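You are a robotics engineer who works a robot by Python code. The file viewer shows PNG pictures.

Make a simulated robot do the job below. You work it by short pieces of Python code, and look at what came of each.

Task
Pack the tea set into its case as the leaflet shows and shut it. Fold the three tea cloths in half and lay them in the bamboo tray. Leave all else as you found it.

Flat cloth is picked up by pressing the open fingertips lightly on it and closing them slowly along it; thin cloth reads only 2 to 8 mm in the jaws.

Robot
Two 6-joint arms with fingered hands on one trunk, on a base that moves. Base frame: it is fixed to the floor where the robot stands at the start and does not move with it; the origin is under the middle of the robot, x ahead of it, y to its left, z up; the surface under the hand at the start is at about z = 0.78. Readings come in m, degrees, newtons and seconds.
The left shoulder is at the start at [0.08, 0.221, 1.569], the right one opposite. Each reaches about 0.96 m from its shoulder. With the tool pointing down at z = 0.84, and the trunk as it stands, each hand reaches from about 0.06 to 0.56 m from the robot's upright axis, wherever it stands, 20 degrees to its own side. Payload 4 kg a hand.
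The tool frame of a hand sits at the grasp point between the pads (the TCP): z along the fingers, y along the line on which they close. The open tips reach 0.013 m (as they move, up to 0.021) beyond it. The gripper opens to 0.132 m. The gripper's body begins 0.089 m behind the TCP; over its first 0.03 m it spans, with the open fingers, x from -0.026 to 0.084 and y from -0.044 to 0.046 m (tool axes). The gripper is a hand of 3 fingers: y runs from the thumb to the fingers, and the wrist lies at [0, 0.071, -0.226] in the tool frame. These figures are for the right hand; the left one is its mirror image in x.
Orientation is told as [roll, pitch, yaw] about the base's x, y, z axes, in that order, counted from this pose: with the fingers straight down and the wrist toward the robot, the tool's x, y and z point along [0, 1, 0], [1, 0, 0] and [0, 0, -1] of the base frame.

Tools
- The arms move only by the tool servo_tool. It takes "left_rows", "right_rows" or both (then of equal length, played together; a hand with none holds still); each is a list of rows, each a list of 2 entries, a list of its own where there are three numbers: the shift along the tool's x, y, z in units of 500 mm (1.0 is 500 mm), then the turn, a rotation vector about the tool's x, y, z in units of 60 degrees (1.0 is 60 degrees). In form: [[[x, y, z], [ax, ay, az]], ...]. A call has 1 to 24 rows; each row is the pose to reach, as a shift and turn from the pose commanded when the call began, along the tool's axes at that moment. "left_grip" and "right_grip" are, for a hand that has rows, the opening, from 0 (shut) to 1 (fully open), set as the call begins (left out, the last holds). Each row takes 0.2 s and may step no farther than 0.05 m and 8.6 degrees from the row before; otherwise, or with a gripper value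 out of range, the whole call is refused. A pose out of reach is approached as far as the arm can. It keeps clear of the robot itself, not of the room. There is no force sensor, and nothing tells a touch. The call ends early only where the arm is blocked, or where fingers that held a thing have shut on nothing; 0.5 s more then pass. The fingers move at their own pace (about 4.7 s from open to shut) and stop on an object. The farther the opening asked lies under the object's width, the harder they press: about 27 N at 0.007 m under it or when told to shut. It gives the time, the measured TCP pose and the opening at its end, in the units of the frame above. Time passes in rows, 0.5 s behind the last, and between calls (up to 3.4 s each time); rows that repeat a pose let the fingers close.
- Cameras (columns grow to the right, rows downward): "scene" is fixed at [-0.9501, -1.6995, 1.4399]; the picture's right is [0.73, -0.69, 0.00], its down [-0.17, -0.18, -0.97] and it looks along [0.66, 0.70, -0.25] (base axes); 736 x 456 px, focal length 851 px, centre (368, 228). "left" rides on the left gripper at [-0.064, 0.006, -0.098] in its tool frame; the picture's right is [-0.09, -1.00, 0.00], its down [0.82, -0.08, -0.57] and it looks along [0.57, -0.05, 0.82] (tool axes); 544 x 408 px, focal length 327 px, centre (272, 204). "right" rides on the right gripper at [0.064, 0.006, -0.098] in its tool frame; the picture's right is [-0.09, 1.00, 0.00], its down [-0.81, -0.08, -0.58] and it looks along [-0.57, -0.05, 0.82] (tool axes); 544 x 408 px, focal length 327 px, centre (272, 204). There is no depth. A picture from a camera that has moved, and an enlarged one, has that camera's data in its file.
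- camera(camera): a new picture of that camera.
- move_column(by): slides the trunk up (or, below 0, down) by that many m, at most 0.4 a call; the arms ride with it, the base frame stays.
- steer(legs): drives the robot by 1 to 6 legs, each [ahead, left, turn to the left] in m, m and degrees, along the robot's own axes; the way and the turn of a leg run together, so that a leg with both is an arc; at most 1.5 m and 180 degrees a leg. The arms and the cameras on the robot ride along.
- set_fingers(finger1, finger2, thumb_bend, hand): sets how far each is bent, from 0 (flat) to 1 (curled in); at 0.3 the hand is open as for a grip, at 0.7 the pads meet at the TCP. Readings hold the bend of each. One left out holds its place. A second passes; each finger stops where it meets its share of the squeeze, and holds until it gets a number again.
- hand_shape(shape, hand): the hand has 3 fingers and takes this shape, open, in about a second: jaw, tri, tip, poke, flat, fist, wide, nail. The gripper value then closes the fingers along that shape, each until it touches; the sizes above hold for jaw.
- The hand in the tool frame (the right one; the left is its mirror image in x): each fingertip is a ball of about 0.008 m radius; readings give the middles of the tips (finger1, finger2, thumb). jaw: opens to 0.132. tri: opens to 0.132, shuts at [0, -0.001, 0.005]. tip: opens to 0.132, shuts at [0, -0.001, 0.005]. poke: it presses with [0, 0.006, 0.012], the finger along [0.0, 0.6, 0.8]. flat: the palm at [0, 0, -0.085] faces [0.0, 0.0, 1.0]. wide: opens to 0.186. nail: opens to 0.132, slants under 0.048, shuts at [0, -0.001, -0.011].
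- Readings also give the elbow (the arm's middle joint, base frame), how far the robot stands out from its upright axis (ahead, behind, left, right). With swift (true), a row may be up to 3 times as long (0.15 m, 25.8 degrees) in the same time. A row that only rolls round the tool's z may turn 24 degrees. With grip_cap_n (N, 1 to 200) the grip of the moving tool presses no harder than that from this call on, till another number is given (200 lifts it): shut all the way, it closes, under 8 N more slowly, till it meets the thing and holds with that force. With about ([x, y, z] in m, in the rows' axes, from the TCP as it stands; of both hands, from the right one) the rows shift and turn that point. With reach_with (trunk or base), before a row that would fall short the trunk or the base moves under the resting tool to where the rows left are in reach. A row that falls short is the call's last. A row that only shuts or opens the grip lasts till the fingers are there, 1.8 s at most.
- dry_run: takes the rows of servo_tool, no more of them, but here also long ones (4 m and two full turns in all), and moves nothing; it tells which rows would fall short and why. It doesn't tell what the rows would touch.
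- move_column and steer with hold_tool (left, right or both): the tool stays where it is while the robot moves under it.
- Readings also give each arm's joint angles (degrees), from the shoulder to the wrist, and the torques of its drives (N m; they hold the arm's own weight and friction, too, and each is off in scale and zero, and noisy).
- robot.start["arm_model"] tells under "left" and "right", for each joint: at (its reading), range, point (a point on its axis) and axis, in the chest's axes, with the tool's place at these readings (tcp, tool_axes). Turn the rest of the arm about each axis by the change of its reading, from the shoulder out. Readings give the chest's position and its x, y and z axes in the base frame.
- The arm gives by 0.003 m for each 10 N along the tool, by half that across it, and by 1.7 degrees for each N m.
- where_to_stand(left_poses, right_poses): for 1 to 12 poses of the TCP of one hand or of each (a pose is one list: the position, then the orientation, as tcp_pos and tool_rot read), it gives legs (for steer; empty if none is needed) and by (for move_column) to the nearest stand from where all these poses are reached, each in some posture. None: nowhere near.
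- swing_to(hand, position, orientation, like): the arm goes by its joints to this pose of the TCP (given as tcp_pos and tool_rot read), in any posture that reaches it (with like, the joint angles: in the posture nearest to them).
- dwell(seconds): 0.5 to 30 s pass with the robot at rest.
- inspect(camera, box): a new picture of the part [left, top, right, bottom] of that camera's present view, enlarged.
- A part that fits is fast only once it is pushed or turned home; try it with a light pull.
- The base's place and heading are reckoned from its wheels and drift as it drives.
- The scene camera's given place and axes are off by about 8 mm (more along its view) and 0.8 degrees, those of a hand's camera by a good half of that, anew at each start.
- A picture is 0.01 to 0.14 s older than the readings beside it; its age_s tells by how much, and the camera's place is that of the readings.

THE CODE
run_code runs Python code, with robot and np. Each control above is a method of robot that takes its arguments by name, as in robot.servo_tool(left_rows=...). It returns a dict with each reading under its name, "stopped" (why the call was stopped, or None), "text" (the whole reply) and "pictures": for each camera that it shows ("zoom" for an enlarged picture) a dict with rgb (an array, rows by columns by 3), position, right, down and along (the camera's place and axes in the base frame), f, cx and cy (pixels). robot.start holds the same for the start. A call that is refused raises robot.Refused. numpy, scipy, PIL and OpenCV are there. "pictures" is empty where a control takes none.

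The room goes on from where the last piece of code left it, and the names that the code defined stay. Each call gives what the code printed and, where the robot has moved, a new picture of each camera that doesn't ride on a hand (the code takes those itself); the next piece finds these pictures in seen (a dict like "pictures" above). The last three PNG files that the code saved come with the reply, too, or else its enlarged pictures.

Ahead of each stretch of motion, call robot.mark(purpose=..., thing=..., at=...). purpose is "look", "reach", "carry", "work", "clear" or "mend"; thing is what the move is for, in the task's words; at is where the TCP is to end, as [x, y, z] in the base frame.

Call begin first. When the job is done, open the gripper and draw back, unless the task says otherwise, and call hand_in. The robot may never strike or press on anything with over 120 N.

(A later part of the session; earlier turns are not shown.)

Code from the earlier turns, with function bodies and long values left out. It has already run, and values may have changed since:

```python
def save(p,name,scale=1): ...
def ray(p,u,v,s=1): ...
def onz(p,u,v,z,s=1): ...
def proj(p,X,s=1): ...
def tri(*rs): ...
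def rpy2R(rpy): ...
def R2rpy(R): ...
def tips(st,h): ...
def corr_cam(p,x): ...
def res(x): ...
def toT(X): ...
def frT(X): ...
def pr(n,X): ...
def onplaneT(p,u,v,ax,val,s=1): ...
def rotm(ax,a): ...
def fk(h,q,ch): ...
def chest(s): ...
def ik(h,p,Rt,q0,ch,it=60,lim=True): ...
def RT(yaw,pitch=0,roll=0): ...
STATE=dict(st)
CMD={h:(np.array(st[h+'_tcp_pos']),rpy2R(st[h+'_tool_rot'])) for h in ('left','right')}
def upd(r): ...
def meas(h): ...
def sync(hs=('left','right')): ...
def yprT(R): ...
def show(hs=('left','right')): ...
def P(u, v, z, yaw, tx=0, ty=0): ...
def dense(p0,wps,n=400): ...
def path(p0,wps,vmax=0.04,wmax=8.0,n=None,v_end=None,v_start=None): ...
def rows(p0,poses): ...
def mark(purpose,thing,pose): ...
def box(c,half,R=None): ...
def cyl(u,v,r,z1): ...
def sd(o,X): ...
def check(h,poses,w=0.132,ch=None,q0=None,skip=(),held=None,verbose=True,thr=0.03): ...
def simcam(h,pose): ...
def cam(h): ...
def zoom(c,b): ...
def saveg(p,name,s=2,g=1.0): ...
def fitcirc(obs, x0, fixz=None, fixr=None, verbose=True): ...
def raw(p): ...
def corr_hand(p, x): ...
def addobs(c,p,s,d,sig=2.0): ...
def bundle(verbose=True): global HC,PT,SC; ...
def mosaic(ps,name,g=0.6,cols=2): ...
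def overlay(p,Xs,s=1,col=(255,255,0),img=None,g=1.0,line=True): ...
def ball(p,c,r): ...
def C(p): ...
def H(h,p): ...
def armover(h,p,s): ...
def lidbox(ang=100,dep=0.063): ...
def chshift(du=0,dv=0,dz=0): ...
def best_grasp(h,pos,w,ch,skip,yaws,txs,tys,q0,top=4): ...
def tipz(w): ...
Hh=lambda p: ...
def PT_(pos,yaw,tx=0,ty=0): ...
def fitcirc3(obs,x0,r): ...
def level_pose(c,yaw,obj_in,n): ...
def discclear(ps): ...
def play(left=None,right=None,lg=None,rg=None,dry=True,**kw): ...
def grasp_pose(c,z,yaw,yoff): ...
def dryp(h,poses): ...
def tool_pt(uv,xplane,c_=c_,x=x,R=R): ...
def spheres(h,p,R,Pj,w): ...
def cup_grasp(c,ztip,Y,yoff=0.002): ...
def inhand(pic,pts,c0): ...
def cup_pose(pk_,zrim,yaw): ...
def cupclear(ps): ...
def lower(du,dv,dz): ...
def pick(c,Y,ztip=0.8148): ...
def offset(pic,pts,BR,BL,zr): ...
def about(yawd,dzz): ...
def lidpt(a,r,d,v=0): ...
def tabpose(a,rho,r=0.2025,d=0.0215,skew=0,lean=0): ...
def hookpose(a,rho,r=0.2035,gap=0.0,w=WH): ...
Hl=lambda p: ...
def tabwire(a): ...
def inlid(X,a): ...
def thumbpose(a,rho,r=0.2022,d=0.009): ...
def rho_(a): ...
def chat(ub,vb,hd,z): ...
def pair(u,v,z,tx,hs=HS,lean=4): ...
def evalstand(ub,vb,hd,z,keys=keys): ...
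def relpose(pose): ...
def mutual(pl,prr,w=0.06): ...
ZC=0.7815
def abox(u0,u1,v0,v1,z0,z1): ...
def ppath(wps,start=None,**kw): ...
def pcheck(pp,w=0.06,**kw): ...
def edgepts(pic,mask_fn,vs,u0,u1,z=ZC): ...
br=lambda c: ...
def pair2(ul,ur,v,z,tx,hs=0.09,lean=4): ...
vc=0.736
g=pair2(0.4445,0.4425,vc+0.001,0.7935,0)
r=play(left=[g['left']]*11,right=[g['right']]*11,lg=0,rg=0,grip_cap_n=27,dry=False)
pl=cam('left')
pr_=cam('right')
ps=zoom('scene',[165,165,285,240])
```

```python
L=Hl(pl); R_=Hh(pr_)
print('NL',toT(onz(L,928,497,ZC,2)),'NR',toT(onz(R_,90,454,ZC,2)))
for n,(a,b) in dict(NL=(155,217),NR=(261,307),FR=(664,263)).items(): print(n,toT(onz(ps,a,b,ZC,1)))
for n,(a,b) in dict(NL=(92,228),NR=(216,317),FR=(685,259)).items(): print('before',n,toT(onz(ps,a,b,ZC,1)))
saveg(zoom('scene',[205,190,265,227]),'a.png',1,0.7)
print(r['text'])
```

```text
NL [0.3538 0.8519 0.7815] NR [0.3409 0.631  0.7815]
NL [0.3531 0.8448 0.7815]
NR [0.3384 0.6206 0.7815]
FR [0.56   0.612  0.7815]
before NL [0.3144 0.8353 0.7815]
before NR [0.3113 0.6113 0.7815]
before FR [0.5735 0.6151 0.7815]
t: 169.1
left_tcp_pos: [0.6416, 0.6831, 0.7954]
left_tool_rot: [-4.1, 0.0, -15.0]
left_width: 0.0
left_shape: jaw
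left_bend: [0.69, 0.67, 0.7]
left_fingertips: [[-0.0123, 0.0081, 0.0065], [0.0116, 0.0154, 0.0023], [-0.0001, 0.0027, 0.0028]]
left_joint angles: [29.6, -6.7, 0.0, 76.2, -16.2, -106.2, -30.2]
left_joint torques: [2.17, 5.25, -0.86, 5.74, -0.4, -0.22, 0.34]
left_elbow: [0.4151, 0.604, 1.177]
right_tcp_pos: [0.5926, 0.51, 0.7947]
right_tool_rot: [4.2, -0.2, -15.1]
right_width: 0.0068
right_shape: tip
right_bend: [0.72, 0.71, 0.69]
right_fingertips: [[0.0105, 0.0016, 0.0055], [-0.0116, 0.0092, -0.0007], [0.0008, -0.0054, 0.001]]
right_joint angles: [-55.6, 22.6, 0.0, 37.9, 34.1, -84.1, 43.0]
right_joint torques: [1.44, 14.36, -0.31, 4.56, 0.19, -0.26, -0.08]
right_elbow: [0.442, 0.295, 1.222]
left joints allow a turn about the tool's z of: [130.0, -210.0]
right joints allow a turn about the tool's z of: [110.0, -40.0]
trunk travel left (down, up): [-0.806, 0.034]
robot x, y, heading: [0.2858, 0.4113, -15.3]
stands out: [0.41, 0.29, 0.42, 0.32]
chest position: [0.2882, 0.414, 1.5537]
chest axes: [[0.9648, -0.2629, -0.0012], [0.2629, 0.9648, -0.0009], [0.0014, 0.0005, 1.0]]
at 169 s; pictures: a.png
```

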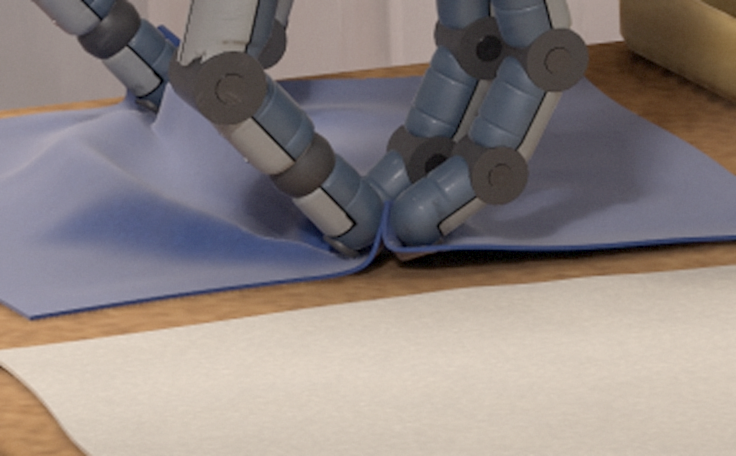

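```python
a=zoom('scene',[225,185,275,216]); saveg(a,'a.png',1,0.7)
vc=0.737
wl=[pair2(0.446,0.444,vc,0.83,-7),pair2(0.452,0.451,vc,0.875,-16),pair(0.48,vc-0.005,0.93,-23,hs=0.09),pair(0.55,vc-0.025,0.955,-27,hs=0.09)]
pp=ppath(wl,vmax=0.022,v_start=0.006,v_end=0.008)
pcheck(pp,0.005)
end={h:pp[h][-1] for h in pp}
p2=ppath([pair(0.66,0.69,0.955,-30,hs=0.09),pair(0.745,0.687,0.925,-33,hs=0.09),pair(0.70,0.687,0.85,-33,hs=0.09),pair(0.645,0.687,0.803,-33,hs=0.09)],start=end,vmax=0.02)
pcheck({h:pp[h]+p2[h] for h in pp},0.005)
for h in pp: print(dryp(h,pp[h]+p2[h]))
```

```text
left 12 rows, ik err 0.0 qmin [  25.  -20.    0.   79.  -16. -111.  -38.] qmax [  36.   -8.    0.  113.   -3. -106.  -27.] qend [  25.  -14.    0.  112.   -3. -111.  -27.] 
   {'table': (0.0097, 'thumb', 0)}
right 12 rows, ik err 0.0002 qmin [ -61.    7.    0.   43.   13. -101.   45.] qmax [-53.  20.   0.  88.  33. -86.  61.] qend [ -53.    9.    0.   87.   13. -101.   54.] 
   {'table': (0.0098, 'thumb', 0)}
arm to arm (0.02, 0, 'cam', 'cam')
left 31 rows, ik err 0.0 qmin [  13.  -20.    0.   71.  -16. -111.  -38.] qmax [ 36.  10.   0. 113.   2. -79. -14.] qend [ 17.  -0.   0.  71.   1. -79. -18.] 
   {'wall': (0.0217, 'finger', 22), 'table': (0.0046, 'thumb', 30), 'tr_near': (-0.0076, 'thumb', 30), 'tr_floor': (-0.0014, 'thumb', 30)}
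right 31 rows, ik err 0.0002 qmin [ -61.    7.    0.   39.    7. -101.   35.] qmax [-37.  28.   0.  88.  33. -65.  61.] qend [-45.  23.   0.  39.   8. -65.  39.] 
   {'wall': (0.0217, 'finger', 22), 'table': (0.0046, 'thumb', 30), 'tr_near': (-0.0076, 'thumb', 30), 'tr_floor': (-0.0014, 'thumb', 30)}
arm to arm (0.019, 22, 'cam', 'cam')
Traceback (most recent call last):
  File "code115", line 9, in <module>
    for h in pp: print(dryp(h,pp[h]+p2[h]))
                       ~~~~^^^^^^^^^^^^^^^
  File "code58", line 4, in dryp
    t=robot.dry_run(**{h+'_rows':rows(CMD[h],poses)})['text'].split('\n')[0]; return t[:150]
      ~~~~~~~~~~~~~^^^^^^^^^^^^^^^^^^^^^^^^^^^^^^^^^^
Refused: the rows must be a list of 1 to 24 entries
at 169 s; pictures: a.png
```

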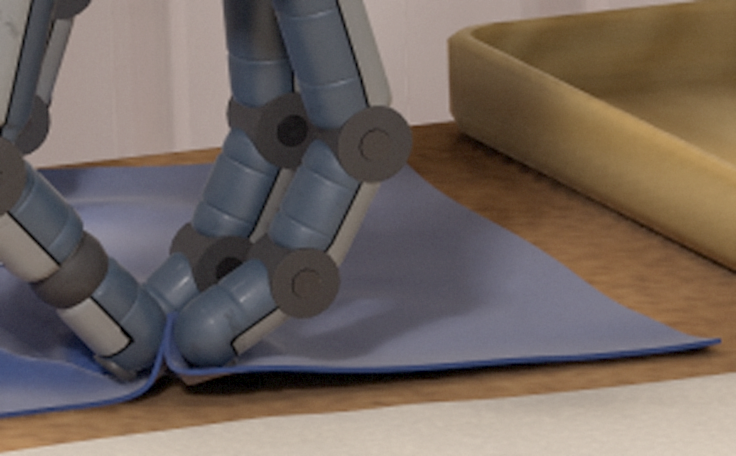

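```python
print('FL~',toT(onz(a,398,160,ZC,1)),'FR',toT(onz(a,719,341,ZC+0.002,1)))
mark('carry','blue tea cloth',pair(0.65,0.687,0.82,-25)['left'])
r=play(left=pp['left'],right=pp['right'])
show()
pl=cam('left'); pr_=cam('right'); ps=zoom('scene',[195,125,315,225])
saveg(pl,'l23.png',2,0.7); saveg(pr_,'r53.png',2,0.7); saveg(ps,'s53.png',1,0.8)
```

```text
FL~ [0.5649 0.8154 0.7815] FR [0.5577 0.6051 0.7835]
left T [0.5486 0.801  0.9559] ypr [  1.  -26.9  -4.3] w 0.0 q [25.7, -14.7, 0.0, 112.4, -2.6, -110.9, -27.6] cmd-meas mm [ 1.4  1.  -0.9]
right T [0.5483 0.6207 0.9558] ypr [ -0.9 -26.9   4.3] w 0.0065 q [-53.9, 8.4, 0.0, 88.0, 12.8, -101.1, 54.0] cmd-meas mm [ 1.7  1.3 -0.8]
t 172.9 stopped None chest [0.2881, 0.414, 1.5537]
at 173 s; pictures: scene, l23.png, r53.png, s53.png
```

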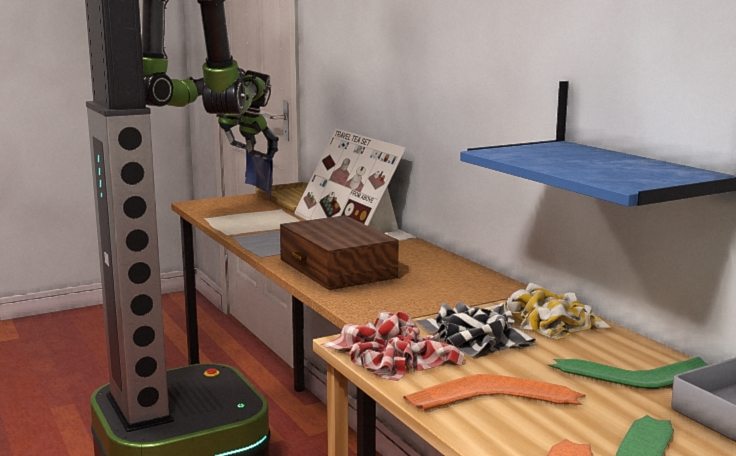

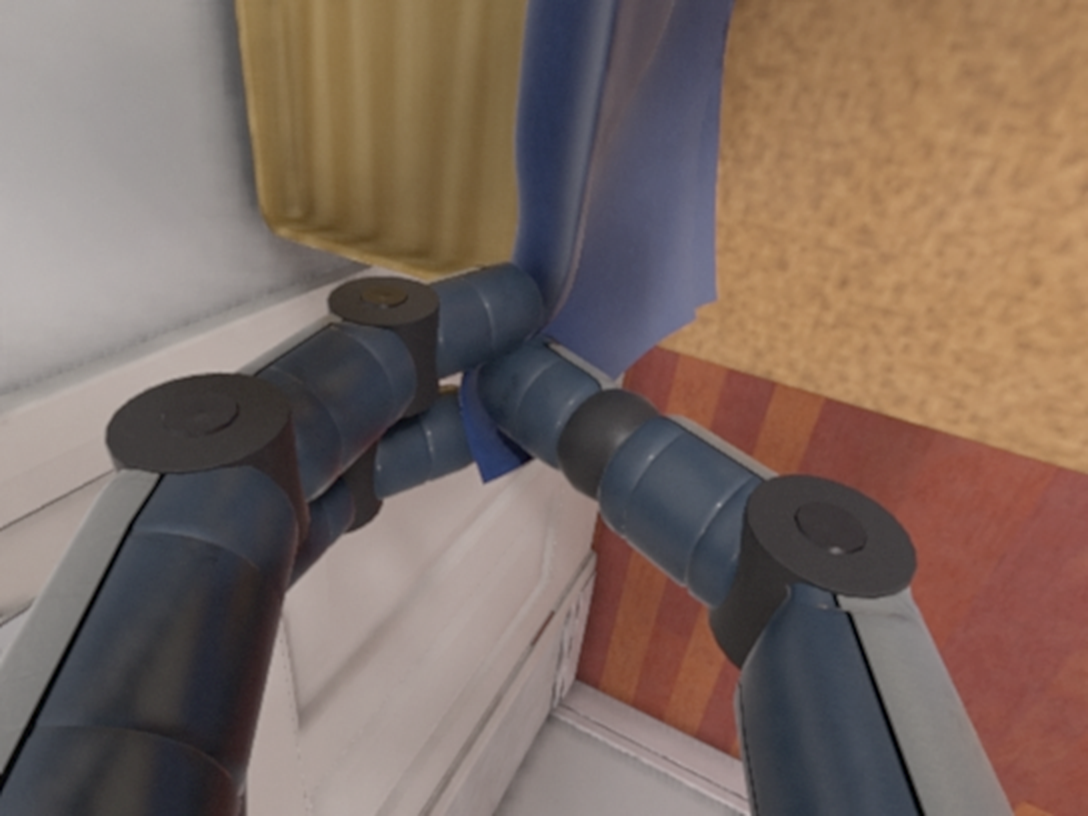

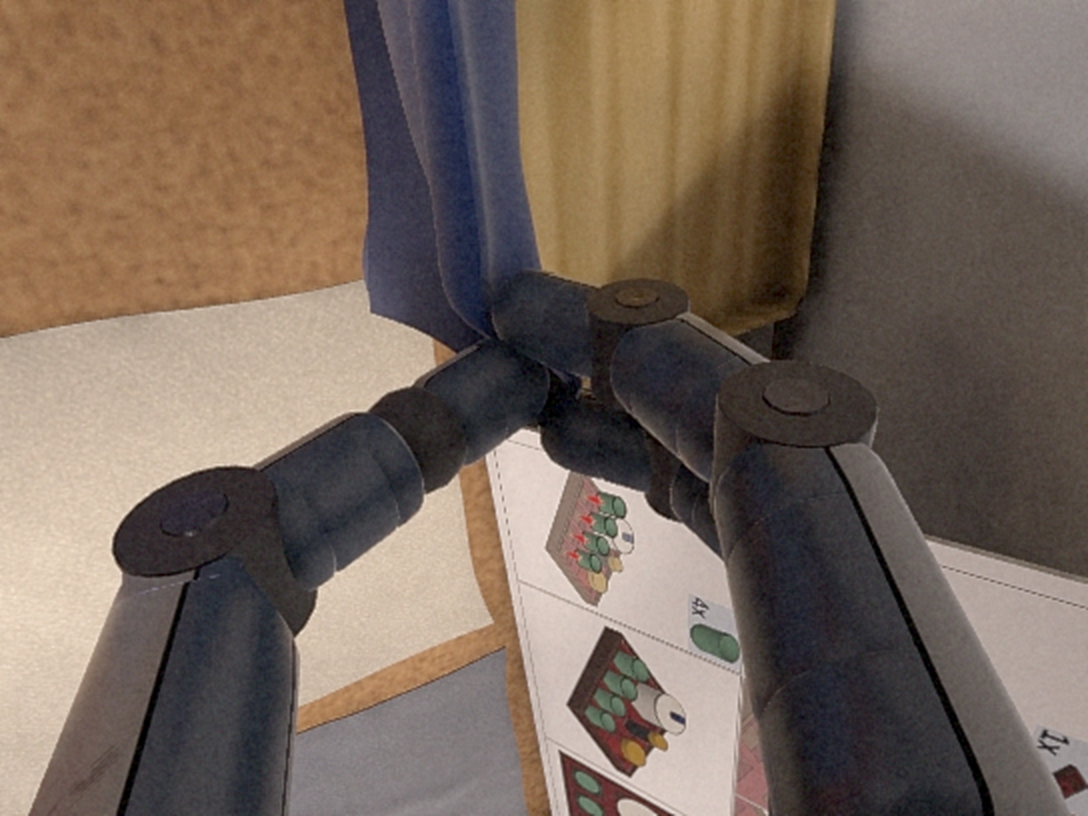

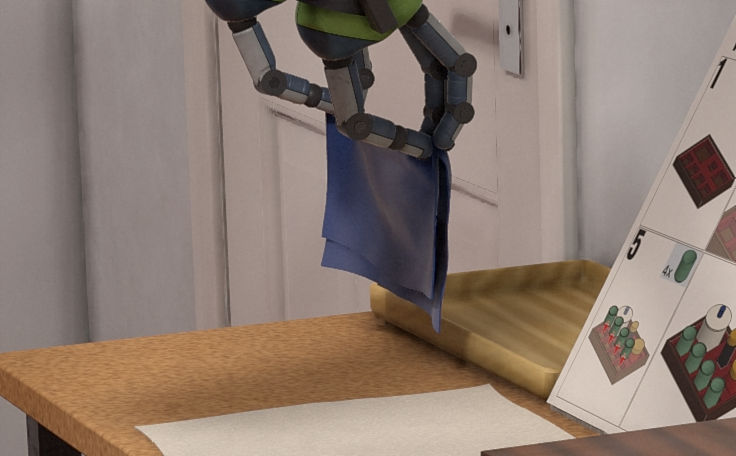

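```python
L=Hl(pl); R_=Hh(pr_)
def tri2(obs):
    A_=np.zeros((3,3)); b_=np.zeros(3); rs=[]
    for p,a,b,s in obs:
        o,d=ray(p,a,b,s); d=d/np.linalg.norm(d); M=np.eye(3)-np.outer(d,d); A_+=M; b_+=M@o; rs.append((o,M))
    X=np.linalg.solve(A_,b_); return toT(X),[round(float(np.linalg.norm(M@(X-o))),4) for o,M in rs]
print('FL',tri2([(L,716,300,2),(ps,322,265,1)]))
print('NL',tri2([(L,695,310,2),(ps,323,238,1)]))
print('FR',tri2([(R_,371,312,2),(ps,437,333,1)]))
print('NR?',tri2([(R_,365,270,2),(ps,433,298,1)]))
saveg(zoom('scene',[235,145,295,200]),'a.png',1,0.6); saveg(zoom('right',[150,0,300,200]),'b.png',2,0.55); saveg(zoom('left',[240,0,390,200]),'c.png',2,0.7)
for tx in (-20,-25,-30,-35):
    for u,z in ((0.625,0.915),(0.72,0.815),(0.735,0.815)):
        g=pair(u,0.687,z,tx,hs=0.09)
        o=[]
        for h in g:
            q,e=ik(h,*g[h],np.array(STATE[h+'_joint angles'],float),chest(STATE)); o.append((np.round(q[[3,5]]),round(e,4)))
        print(tx,u,z,o)
```

```text
FL (array([0.5424, 0.8219, 0.8277]), [0.0004, 0.0004])
NL (array([0.5439, 0.8195, 0.8488]), [0.0005, 0.0005])
FR (array([0.5425, 0.5935, 0.8219]), [0.0016, 0.0016])
NR? (array([0.5445, 0.6137, 0.8419]), [0.0022, 0.0022])
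-20 0.625 0.915 [(array([  92., -112.]), np.float64(0.0)), (array([ 69., -99.]), np.float64(0.0))]
-20 0.72 0.815 [(array([ 47., -88.]), np.float64(0.0)), (array([  2., -64.]), np.float64(0.0355))]
-20 0.735 0.815 [(array([ 41., -86.]), np.float64(0.0001)), (array([  2., -64.]), np.float64(0.0442))]
-25 0.625 0.915 [(array([  95., -107.]), np.float64(0.0)), (array([ 72., -96.]), np.float64(0.0))]
-25 0.72 0.815 [(array([ 53., -85.]), np.float64(0.0001)), (array([  2., -58.]), np.float64(0.0251))]
-25 0.735 0.815 [(array([ 48., -83.]), np.float64(0.0)), (array([  2., -59.]), np.float64(0.0337))]
-30 0.625 0.915 [(array([  97., -102.]), np.float64(0.0)), (array([ 75., -92.]), np.float64(0.0))]
-30 0.72 0.815 [(array([ 57., -81.]), np.float64(0.0)), (array([  2., -53.]), np.float64(0.0162))]
-30 0.735 0.815 [(array([ 53., -80.]), np.float64(0.0001)), (array([  2., -54.]), np.float64(0.0247))]
-35 0.625 0.915 [(array([ 99., -96.]), np.float64(0.0)), (array([ 77., -88.]), np.float64(0.0))]
-35 0.72 0.815 [(array([ 60., -76.]), np.float64(0.0)), (array([  6., -50.]), np.float64(0.0103))]
-35 0.735 0.815 [(array([ 57., -75.]), np.float64(0.0)), (array([  2., -48.]), np.float64(0.0173))]
at 173 s; pictures: a.png, b.png, c.png
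```

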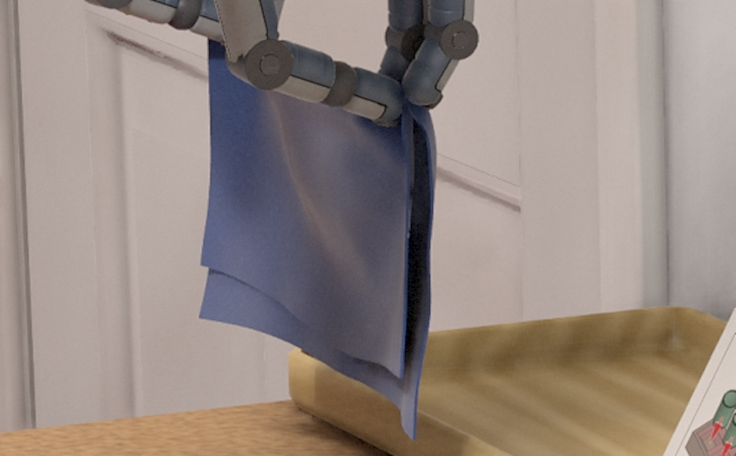

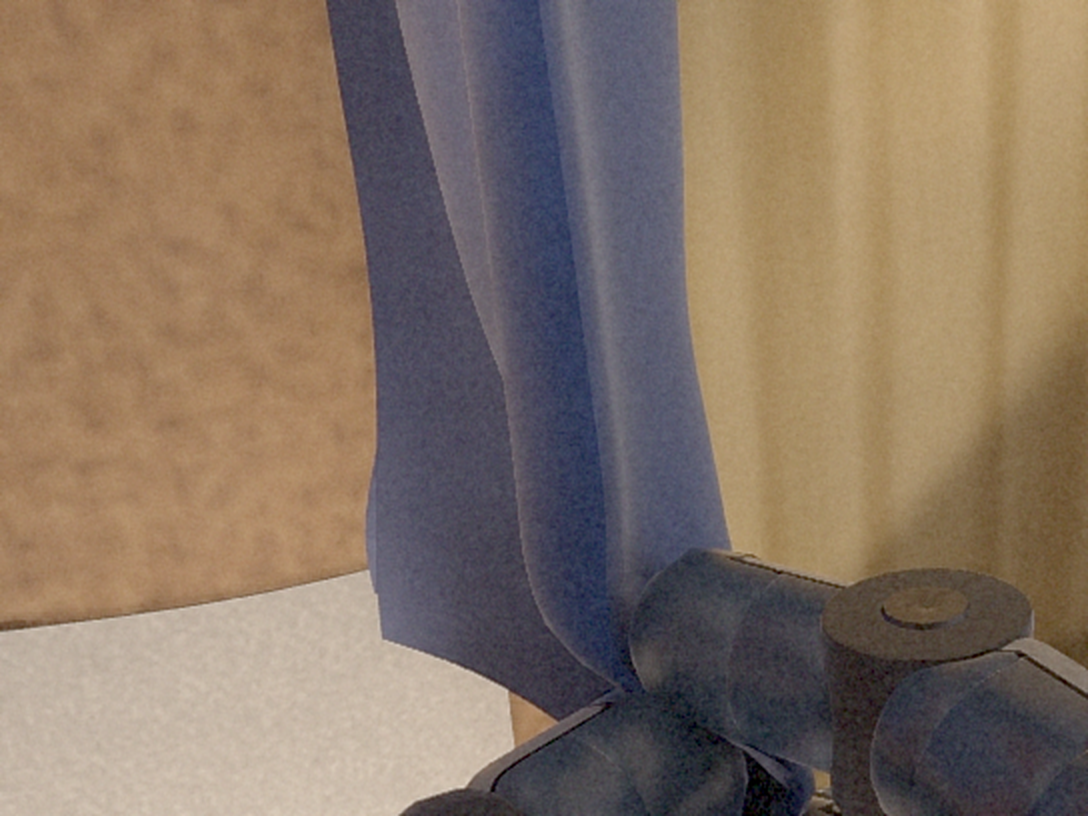

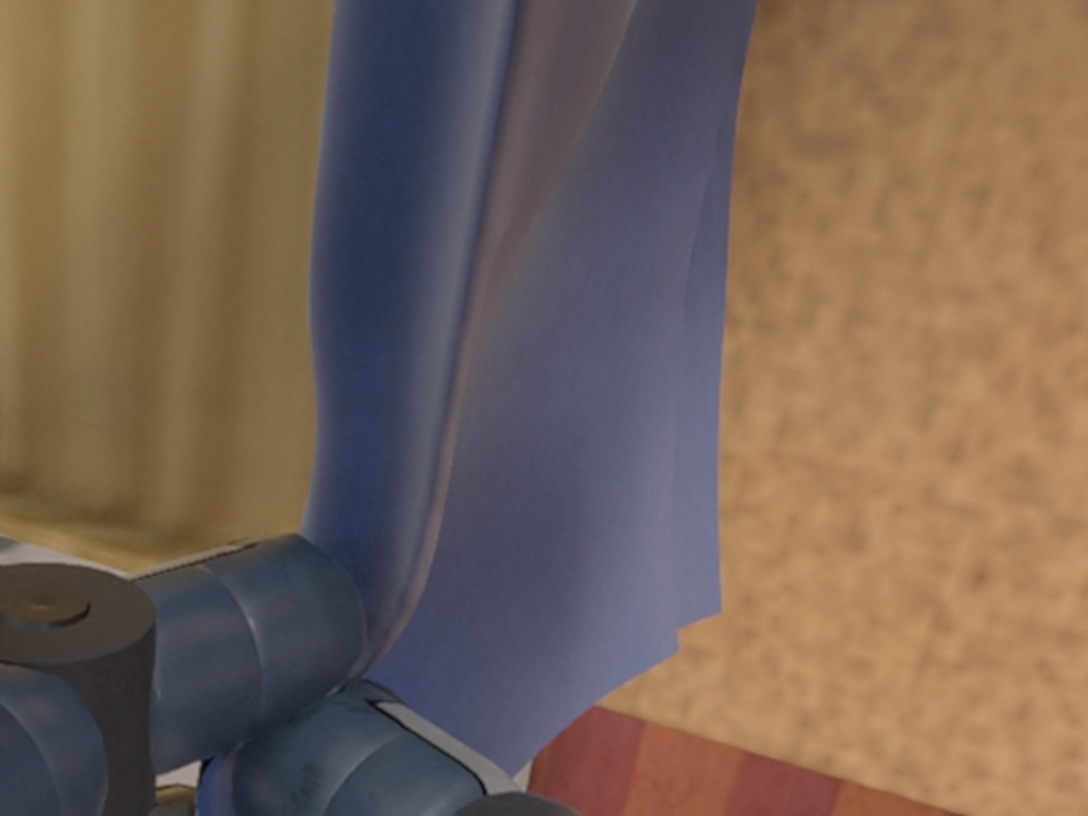

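```python
ch0=chest(STATE); print(type(ch0),ch0)
def chd(dz,du=0,dv=0):
    c=list(ch0); c[0]=np.array(c[0])+frT([du,dv,dz]); return tuple(c)
tests={'cream pick':pair(0.452,0.491,0.794,0,hs=0.09),'cream lift':pair(0.46,0.491,0.875,-18,hs=0.09),'cream up':pair(0.50,0.51,0.94,-28,hs=0.09),
'grey pick':pair(0.452,0.24,0.794,0,hs=0.09),'grey lift':pair(0.46,0.24,0.875,-18,hs=0.09),'grey up':pair(0.47,0.28,0.94,-28,hs=0.09),
'tray start':pair(0.62,0.675,0.95,-30,hs=0.09),'tray end':pair(0.72,0.675,0.815,-28,hs=0.09)}
for dz in (0,-0.02,-0.03,-0.04):
    print('dz',dz)
    for n,g in tests.items():
        o=[]
        for h in g:
            q,e=ik(h,*g[h],np.array(STATE[h+'_joint angles'],float),chd(dz)); o.append('%s el %4.0f j6 %5.0f e %.4f'%(h[0],q[3],q[5],e))
        print('  %-11s'%n,o)
```

```text
<class 'tuple'> (array([0.2881, 0.414 , 1.5537]), array([[ 0.9648,  0.2629,  0.0014],
       [-0.2629,  0.9648,  0.0005],
       [-0.0012, -0.0009,  1.    ]]))
dz 0
  cream pick  ['l el   77 j6  -106 e 0.0000', 'r el   75 j6  -104 e 0.0000']
  cream lift  ['l el  105 j6  -101 e 0.0000', 'r el  103 j6  -100 e 0.0000']
  cream up    ['l el  117 j6  -102 e 0.0000', 'r el  113 j6  -101 e 0.0000']
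  grey pick   ['l el   43 j6   -87 e 0.0001', 'r el   75 j6  -107 e 0.0000']
  grey lift   ['l el   79 j6   -93 e 0.0000', 'r el  103 j6  -104 e 0.0000']
  grey up     ['l el   99 j6   -98 e 0.0000', 'r el  119 j6  -103 e 0.0000']
  tray start  ['l el  105 j6  -108 e 0.0000', 'r el   84 j6   -99 e 0.0001']
  tray end    ['l el   56 j6   -83 e 0.0001', 'r el    2 j6   -55 e 0.0146']
dz -0.02
  cream pick  ['l el   82 j6  -109 e 0.0000', 'r el   80 j6  -108 e 0.0000']
  cream lift  ['l el  108 j6  -104 e 0.0000', 'r el  106 j6  -103 e 0.0000']
  cream up    ['l el  120 j6  -105 e 0.0000', 'r el  116 j6  -105 e 0.0000']
  grey pick   ['l el   51 j6   -92 e 0.0000', 'r el   80 j6  -111 e 0.0000']
  grey lift   ['l el   83 j6   -96 e 0.0000', 'r el  107 j6  -107 e 0.0001']
  grey up     ['l el  102 j6  -101 e 0.0000', 'r el  122 j6  -106 e 0.0000']
  tray start  ['l el  108 j6  -111 e 0.0000', 'r el   87 j6  -102 e 0.0001']
  tray end    ['l el   62 j6   -87 e 0.0000', 'r el   12 j6   -62 e 0.0005']
dz -0.03
  cream pick  ['l el   84 j6  -111 e 0.0000', 'r el   82 j6  -109 e 0.0000']
  cream lift  ['l el  110 j6  -106 e 0.0000', 'r el  108 j6  -105 e 0.0000']
  cream up    ['l el  122 j6  -107 e 0.0000', 'r el  118 j6  -106 e 0.0000']
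  grey pick   ['l el   54 j6   -94 e 0.0000', 'r el   83 j6  -112 e 0.0000']
  grey lift   ['l el   85 j6   -98 e 0.0000', 'r el  109 j6  -109 e 0.0001']
  grey up     ['l el  104 j6  -103 e 0.0000', 'r el  124 j6  -108 e 0.0000']
  tray start  ['l el  109 j6  -113 e 0.0000', 'r el   89 j6  -104 e 0.0001']
  tray end    ['l el   65 j6   -89 e 0.0002', 'r el   27 j6   -70 e 0.0000']
dz -0.04
  cream pick  ['l el   87 j6  -113 e 0.0000', 'r el   85 j6  -111 e 0.0000']
  cream lift  ['l el  112 j6  -108 e 0.0000', 'r el  110 j6  -107 e 0.0000']
  cream up    ['l el  123 j6  -109 e 0.0000', 'r el  119 j6  -108 e 0.0000']
  grey pick   ['l el   57 j6   -96 e 0.0002', 'r el   85 j6  -114 e 0.0000']
  grey lift   ['l el   87 j6   -99 e 0.0000', 'r el  111 j6  -111 e 0.0001']
  grey up     ['l el  106 j6  -105 e 0.0000', 'r el  126 j6  -110 e 0.0000']
  tray start  ['l el  111 j6  -114 e 0.0000', 'r el   90 j6  -105 e 0.0001']
  tray end    ['l el   68 j6   -91 e 0.0001', 'r el   34 j6   -74 e 0.0001']
at 173 s; pictures: none, as the robot has not moved
```

```python
VL=0.682
g=pair(0.620,VL,0.956,-32,hs=0.09)
pp=ppath([g],vmax=0.02,v_end=0.006,v_start=0.008)
pcheck(pp,0.005)
mark('carry','blue tea cloth',pair(0.718,VL,0.812,-29,hs=0.09)['left'])
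r=play(left=pp['left'],right=pp['right'])
r=upd(robot.move_column(by=-0.03))
for h in ('left','right'): CMD[h]=(CMD[h][0]+np.array([0,0,-0.03]),CMD[h][1])
show()
pl=cam('left'); pr_=cam('right'); ps=zoom('scene',[235,140,335,215])
saveg(pl,'l24.png',2,0.7); saveg(pr_,'r54.png',2,0.7); saveg(ps,'s54.png',1,0.7)
```

```text
left 5 rows, ik err 0.0002 qmin [  17.  -13.    0.  106.   -2. -110.  -25.] qmax [  24.   -9.    0.  111.    1. -106.  -18.] qend [  17.   -9.    0.  106.    1. -106.  -18.] 
   {}
right 5 rows, ik err 0.0001 qmin [ -52.    9.    0.   85.    8. -100.   45.] qmax [-46.  10.   0.  87.  12. -98.  52.] qend [-46.  10.   0.  85.   8. -98.  45.] 
   {}
arm to arm (0.02, 0, 'cam', 'cam')
left T [0.6187 0.7707 0.9275] ypr [  1.  -32.1  -4.4] w 0.0 q [17.1, -9.4, 0.0, 107.2, 1.1, -106.3, -18.2] cmd-meas mm [ 1.3  1.3 -1.5]
right T [0.6182 0.5904 0.9274] ypr [ -1.3 -32.1   4.6] w 0.0065 q [-46.5, 9.8, 0.0, 85.8, 8.3, -98.3, 45.8] cmd-meas mm [ 1.8  1.6 -1.4]
t 176.0 stopped None chest [0.2884, 0.4137, 1.5239]
at 176 s; pictures: scene, l24.png, r54.png, s54.png
```

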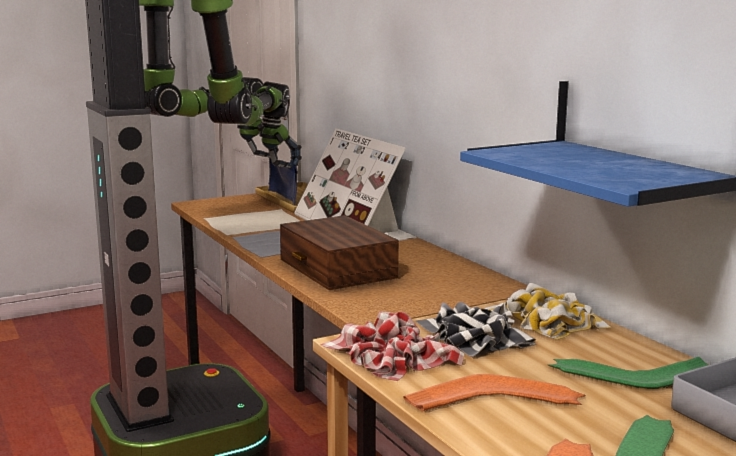

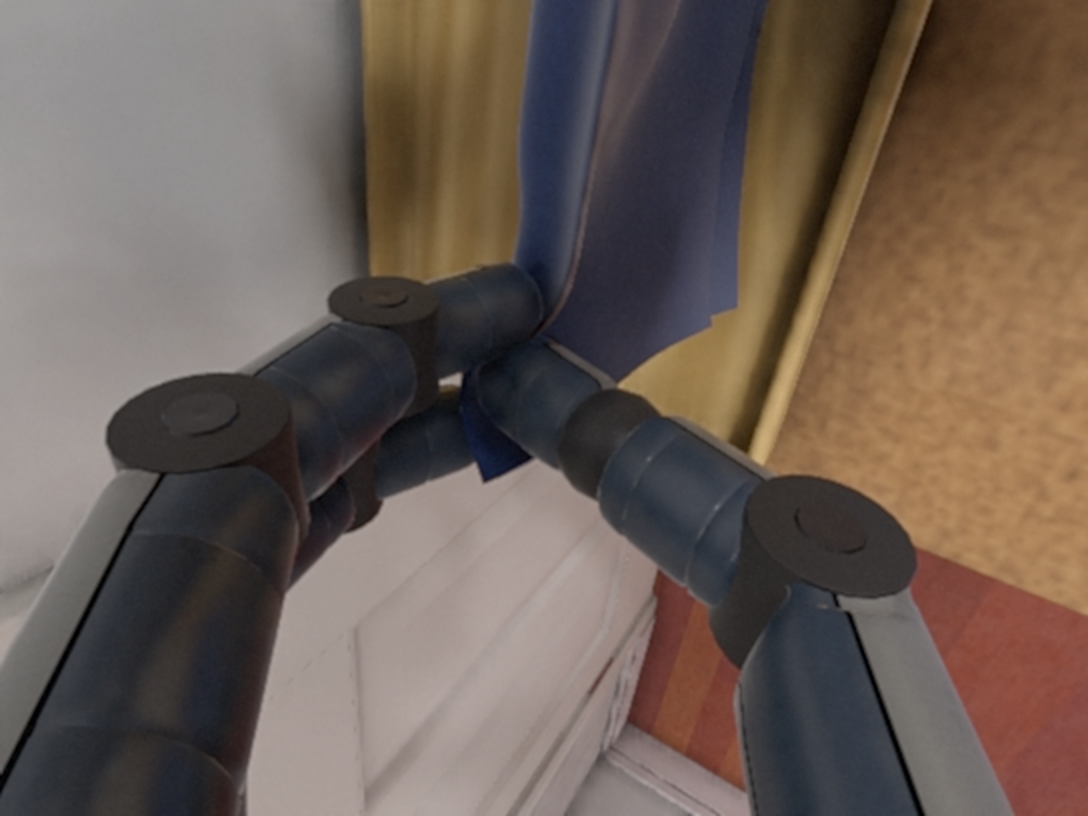

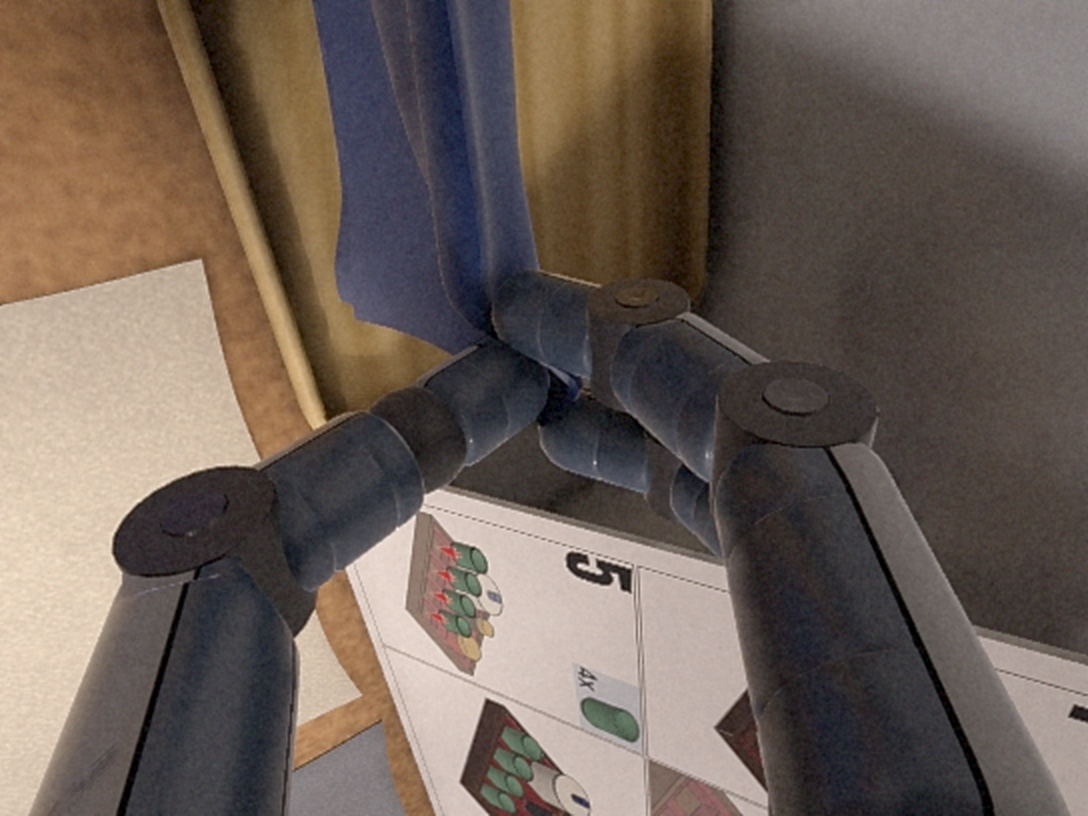

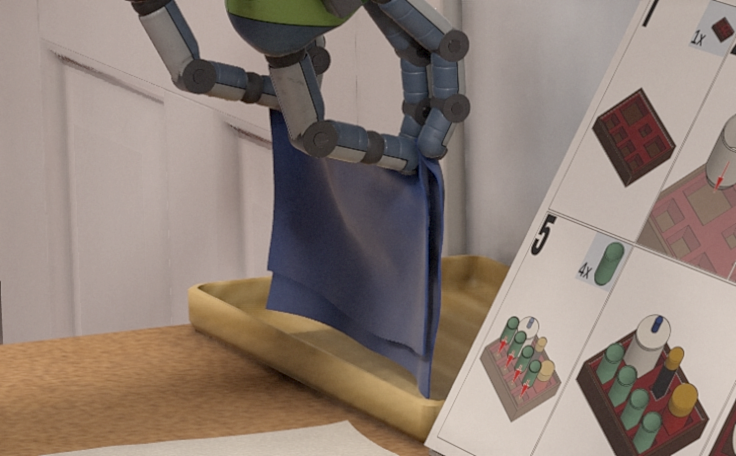

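```python
def laypath(zf,Llong,Lshort,u0,v,start=None,hend=0.028,dv=0):
    zl=zf+Llong; zs=zf+0.002+Lshort
    w=[pair(u0+0.007,v,zl-0.003,-32,hs=0.09),pair(u0+0.012,v,zs-0.002,-32,hs=0.09),pair(u0+0.028,v,zs-0.017,-31.5,hs=0.09),pair(u0+0.068,v,zs-0.057,-30,hs=0.09),pair(u0+0.096,v,zf+hend,-29,hs=0.09)]
    return ppath(w,start=start,vmax=0.011,v_start=0.005,v_end=0.005)
pp=laypath(0.785,0.131,0.110,0.620,VL)
pcheck(pp,0.005)
print(robot.dry_run(left_rows=rows(CMD['left'],pp['left']),right_rows=rows(CMD['right'],pp['right']))['text'])
r=play(left=pp['left'],right=pp['right'])
show()
pl=cam('left'); pr_=cam('right'); ps=zoom('scene',[245,155,335,215])
saveg(pl,'l25.png',2,0.6); saveg(pr_,'r55.png',2,0.6); saveg(ps,'s55.png',1,0.7)
```

```text
left 15 rows, ik err 0.0002 qmin [  13.   -8.    0.   66.    1. -105.  -17.] qmax [ 17.  11.   0. 104.   1. -88. -14.] qend [ 13.  11.   0.  66.   1. -88. -14.] 
   {'table': (0.0151, 'thumb', 14), 'tr_floor': (0.0091, 'thumb', 14)}
right 15 rows, ik err 0.0001 qmin [-46.  11.   0.  27.   8. -97.  32.] qmax [-38.  35.   0.  83.  10. -69.  45.] qend [-38.  35.   0.  27.  10. -69.  32.] 
   {'table': (0.0151, 'thumb', 14), 'leaf': (0.0261, 'backbox', 14), 'tr_floor': (0.0091, 'thumb', 14)}
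arm to arm (0.02, 0, 'cam', 'cam')
every row is in reach
left fingertips at the last pose, as now bent (base frame): [[0.896, 0.546, 0.813], [0.908, 0.568, 0.82], [0.892, 0.559, 0.813]]
right fingertips at the last pose, as now bent (base frame): [[0.85, 0.397, 0.811], [0.848, 0.373, 0.818], [0.839, 0.388, 0.811]]
left T [0.7146 0.7711 0.8144] ypr [  1.  -29.1  -4.3] w 0.0 q [12.9, 9.5, 0.0, 67.6, 1.0, -88.4, -14.2] cmd-meas mm [ 1.4  0.9 -1.4]
right T [0.7148 0.5906 0.8138] ypr [ -1.3 -29.1   4.4] w 0.0065 q [-38.0, 32.5, 0.0, 31.8, 10.1, -70.9, 32.7] cmd-meas mm [ 1.2  1.4 -0.8]
t 179.9 stopped None chest [0.2898, 0.4137, 1.5239]
at 180 s; pictures: scene, l25.png, r55.png, s55.png
```

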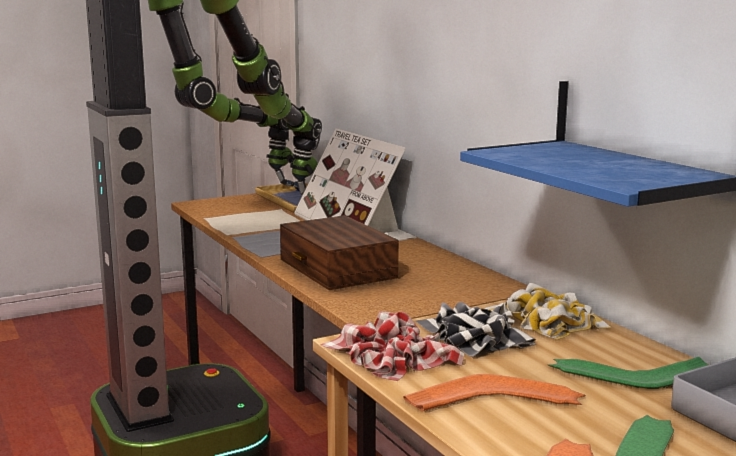

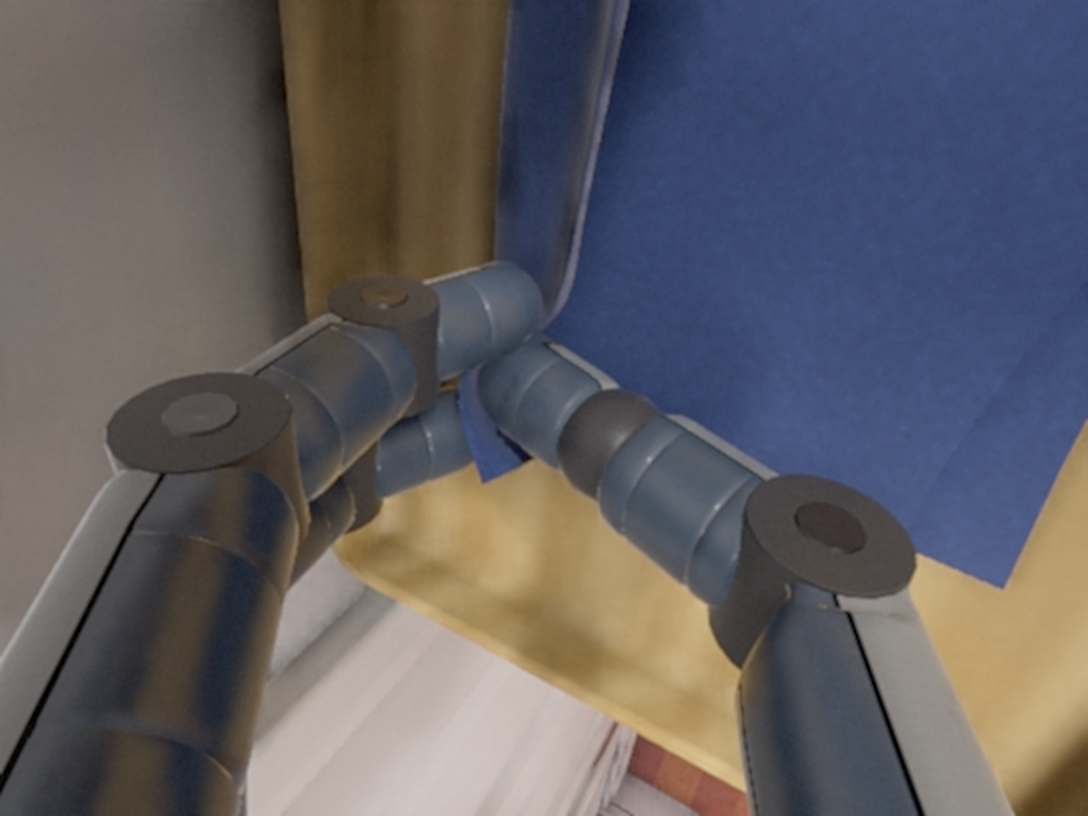

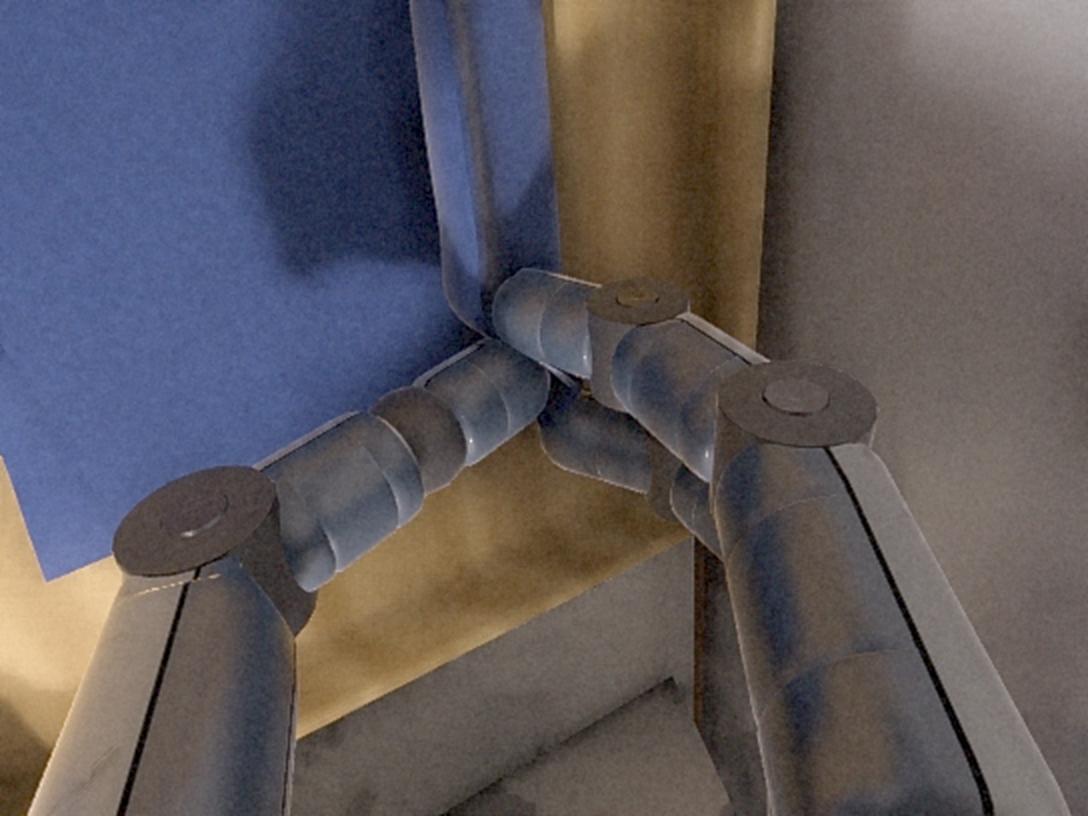

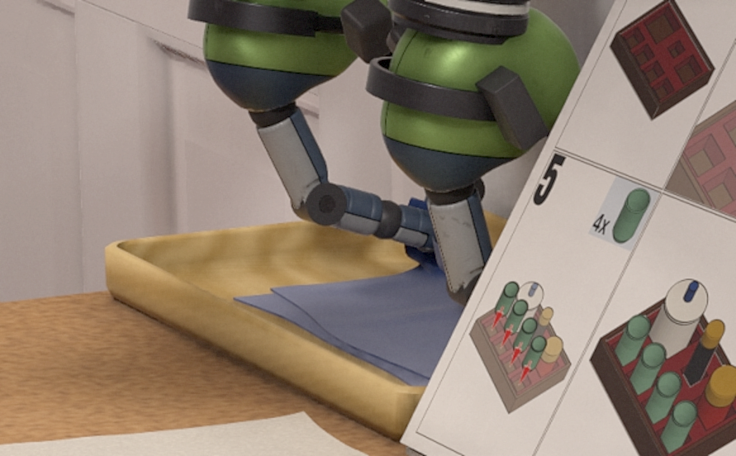

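```python
L=Hl(pl); R_=Hh(pr_)
print('bottom L',tri2([(L,1004,588,2),(ps,234,298,1)]))
print('top L',tri2([(L,915,525,2),(ps,272,290,1)]))
for a,b in [(1080,425),(1004,588)]: print('bottom edge',toT(onz(L,a,b,0.787,2)))
for a,b in [(1080,290),(1000,390),(925,510)]: print('top edge',toT(onz(L,a,b,0.790,2)))
print('right bottom',toT(onz(R_,47,581,0.787,2)),toT(onz(R_,3,457,0.787,2)))
saveg(zoom('right',[0,130,160,310]),'a.png',2,0.6); saveg(zoom('scene',[268,185,304,207]),'b.png',1,0.6)
```

```text
bottom L (array([0.6309, 0.7928, 0.7853]), [0.0006, 0.0006])
top L (array([0.6477, 0.7858, 0.7881]), [0.0004, 0.0004])
bottom edge [0.6346 0.7588 0.787 ]
bottom edge [0.6309 0.7922 0.787 ]
top edge [0.6442 0.7385 0.79  ]
top edge [0.6469 0.7558 0.79  ]
top edge [0.6482 0.7807 0.79  ]
right bottom [0.6252 0.5712 0.787 ] [0.6302 0.5968 0.787 ]
at 180 s; pictures: a.png, b.png
```

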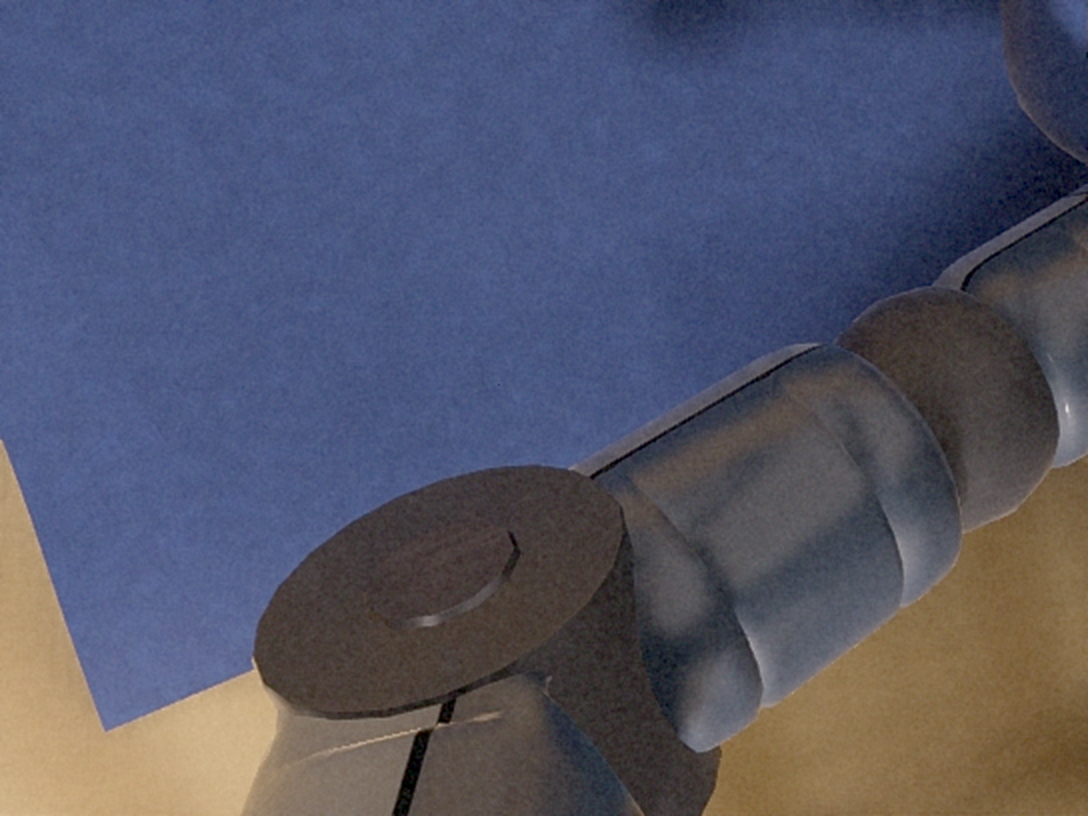

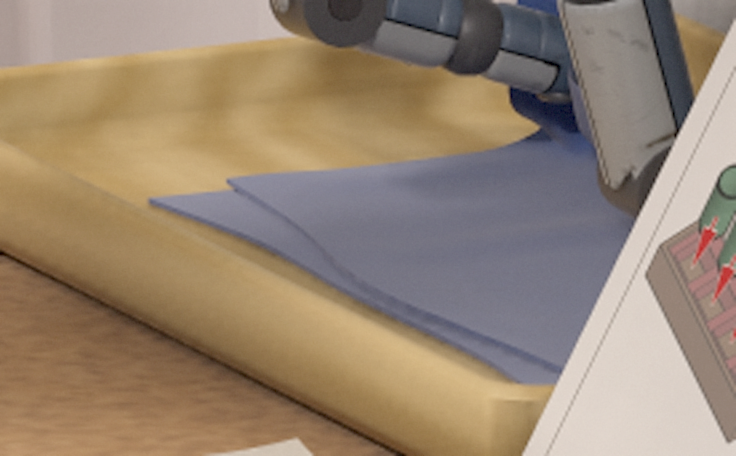

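```python
def relrows(u,z,v,tx=-29,du=0.016,dz=0.010,n=7):
    ss=np.clip((np.arange(1,n+1)-1.0)/(n-1.0),0,1)
    gs=[pair(u+du*s,v,z+dz*s,tx-2*s,hs=0.09) for s in ss]
    return {h:[g[h] for g in gs] for h in ('left','right')}
pp=relrows(0.716,0.813,VL)
pcheck({h:pp[h][-1:] for h in pp},0.036)
mark('clear','blue tea cloth',pp['left'][-1])
r=play(left=pp['left'],right=pp['right'],lg=0.036/0.132,rg=0.036/0.132)
show()
pl=cam('left'); pr_=cam('right'); ps=zoom('scene',[262,172,316,208])
saveg(pl,'l26.png',2,0.6); saveg(pr_,'r56.png',2,0.6); saveg(ps,'s56.png',1,0.7)
```

```text
left 1 rows, ik err 0.0 qmin [ 12.  11.   0.  66.   1. -87. -14.] qmax [ 12.  11.   0.  66.   1. -87. -14.] qend [ 12.  11.   0.  66.   1. -87. -14.] 
   {'wall': (0.0216, 'finger', 0), 'table': (0.0168, 'thumb', 0), 'tr_far': (0.0253, 'finger', 0), 'tr_floor': (0.0108, 'thumb', 0)}
right 1 rows, ik err 0.0 qmin [-37.  35.   0.  29.   9. -69.  32.] qmax [-37.  35.   0.  29.   9. -69.  32.] qend [-37.  35.   0.  29.   9. -69.  32.] 
   {'wall': (0.0216, 'finger', 0), 'table': (0.0168, 'thumb', 0), 'leaf': (0.0252, 'backbox', 0), 'tr_far': (0.0253, 'finger', 0), 'tr_floor': (0.0108, 'thumb', 0)}
arm to arm (0.02, 0, 'cam', 'cam')
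left T [0.7311 0.7709 0.8241] ypr [  0.9 -30.9  -4. ] w 0.0378 q [12.5, 10.5, 0.0, 67.8, 1.2, -87.7, -13.9] cmd-meas mm [ 0.9  1.1 -1.1]
right T [0.7306 0.5909 0.8236] ypr [ -1.3 -30.7   4.4] w 0.0356 q [-37.4, 33.4, 0.0, 31.9, 8.9, -70.6, 32.6] cmd-meas mm [ 1.4  1.1 -0.6]
t 182.7 stopped None chest [0.29, 0.4137, 1.5239]
at 183 s; pictures: scene, l26.png, r56.png, s56.png
```

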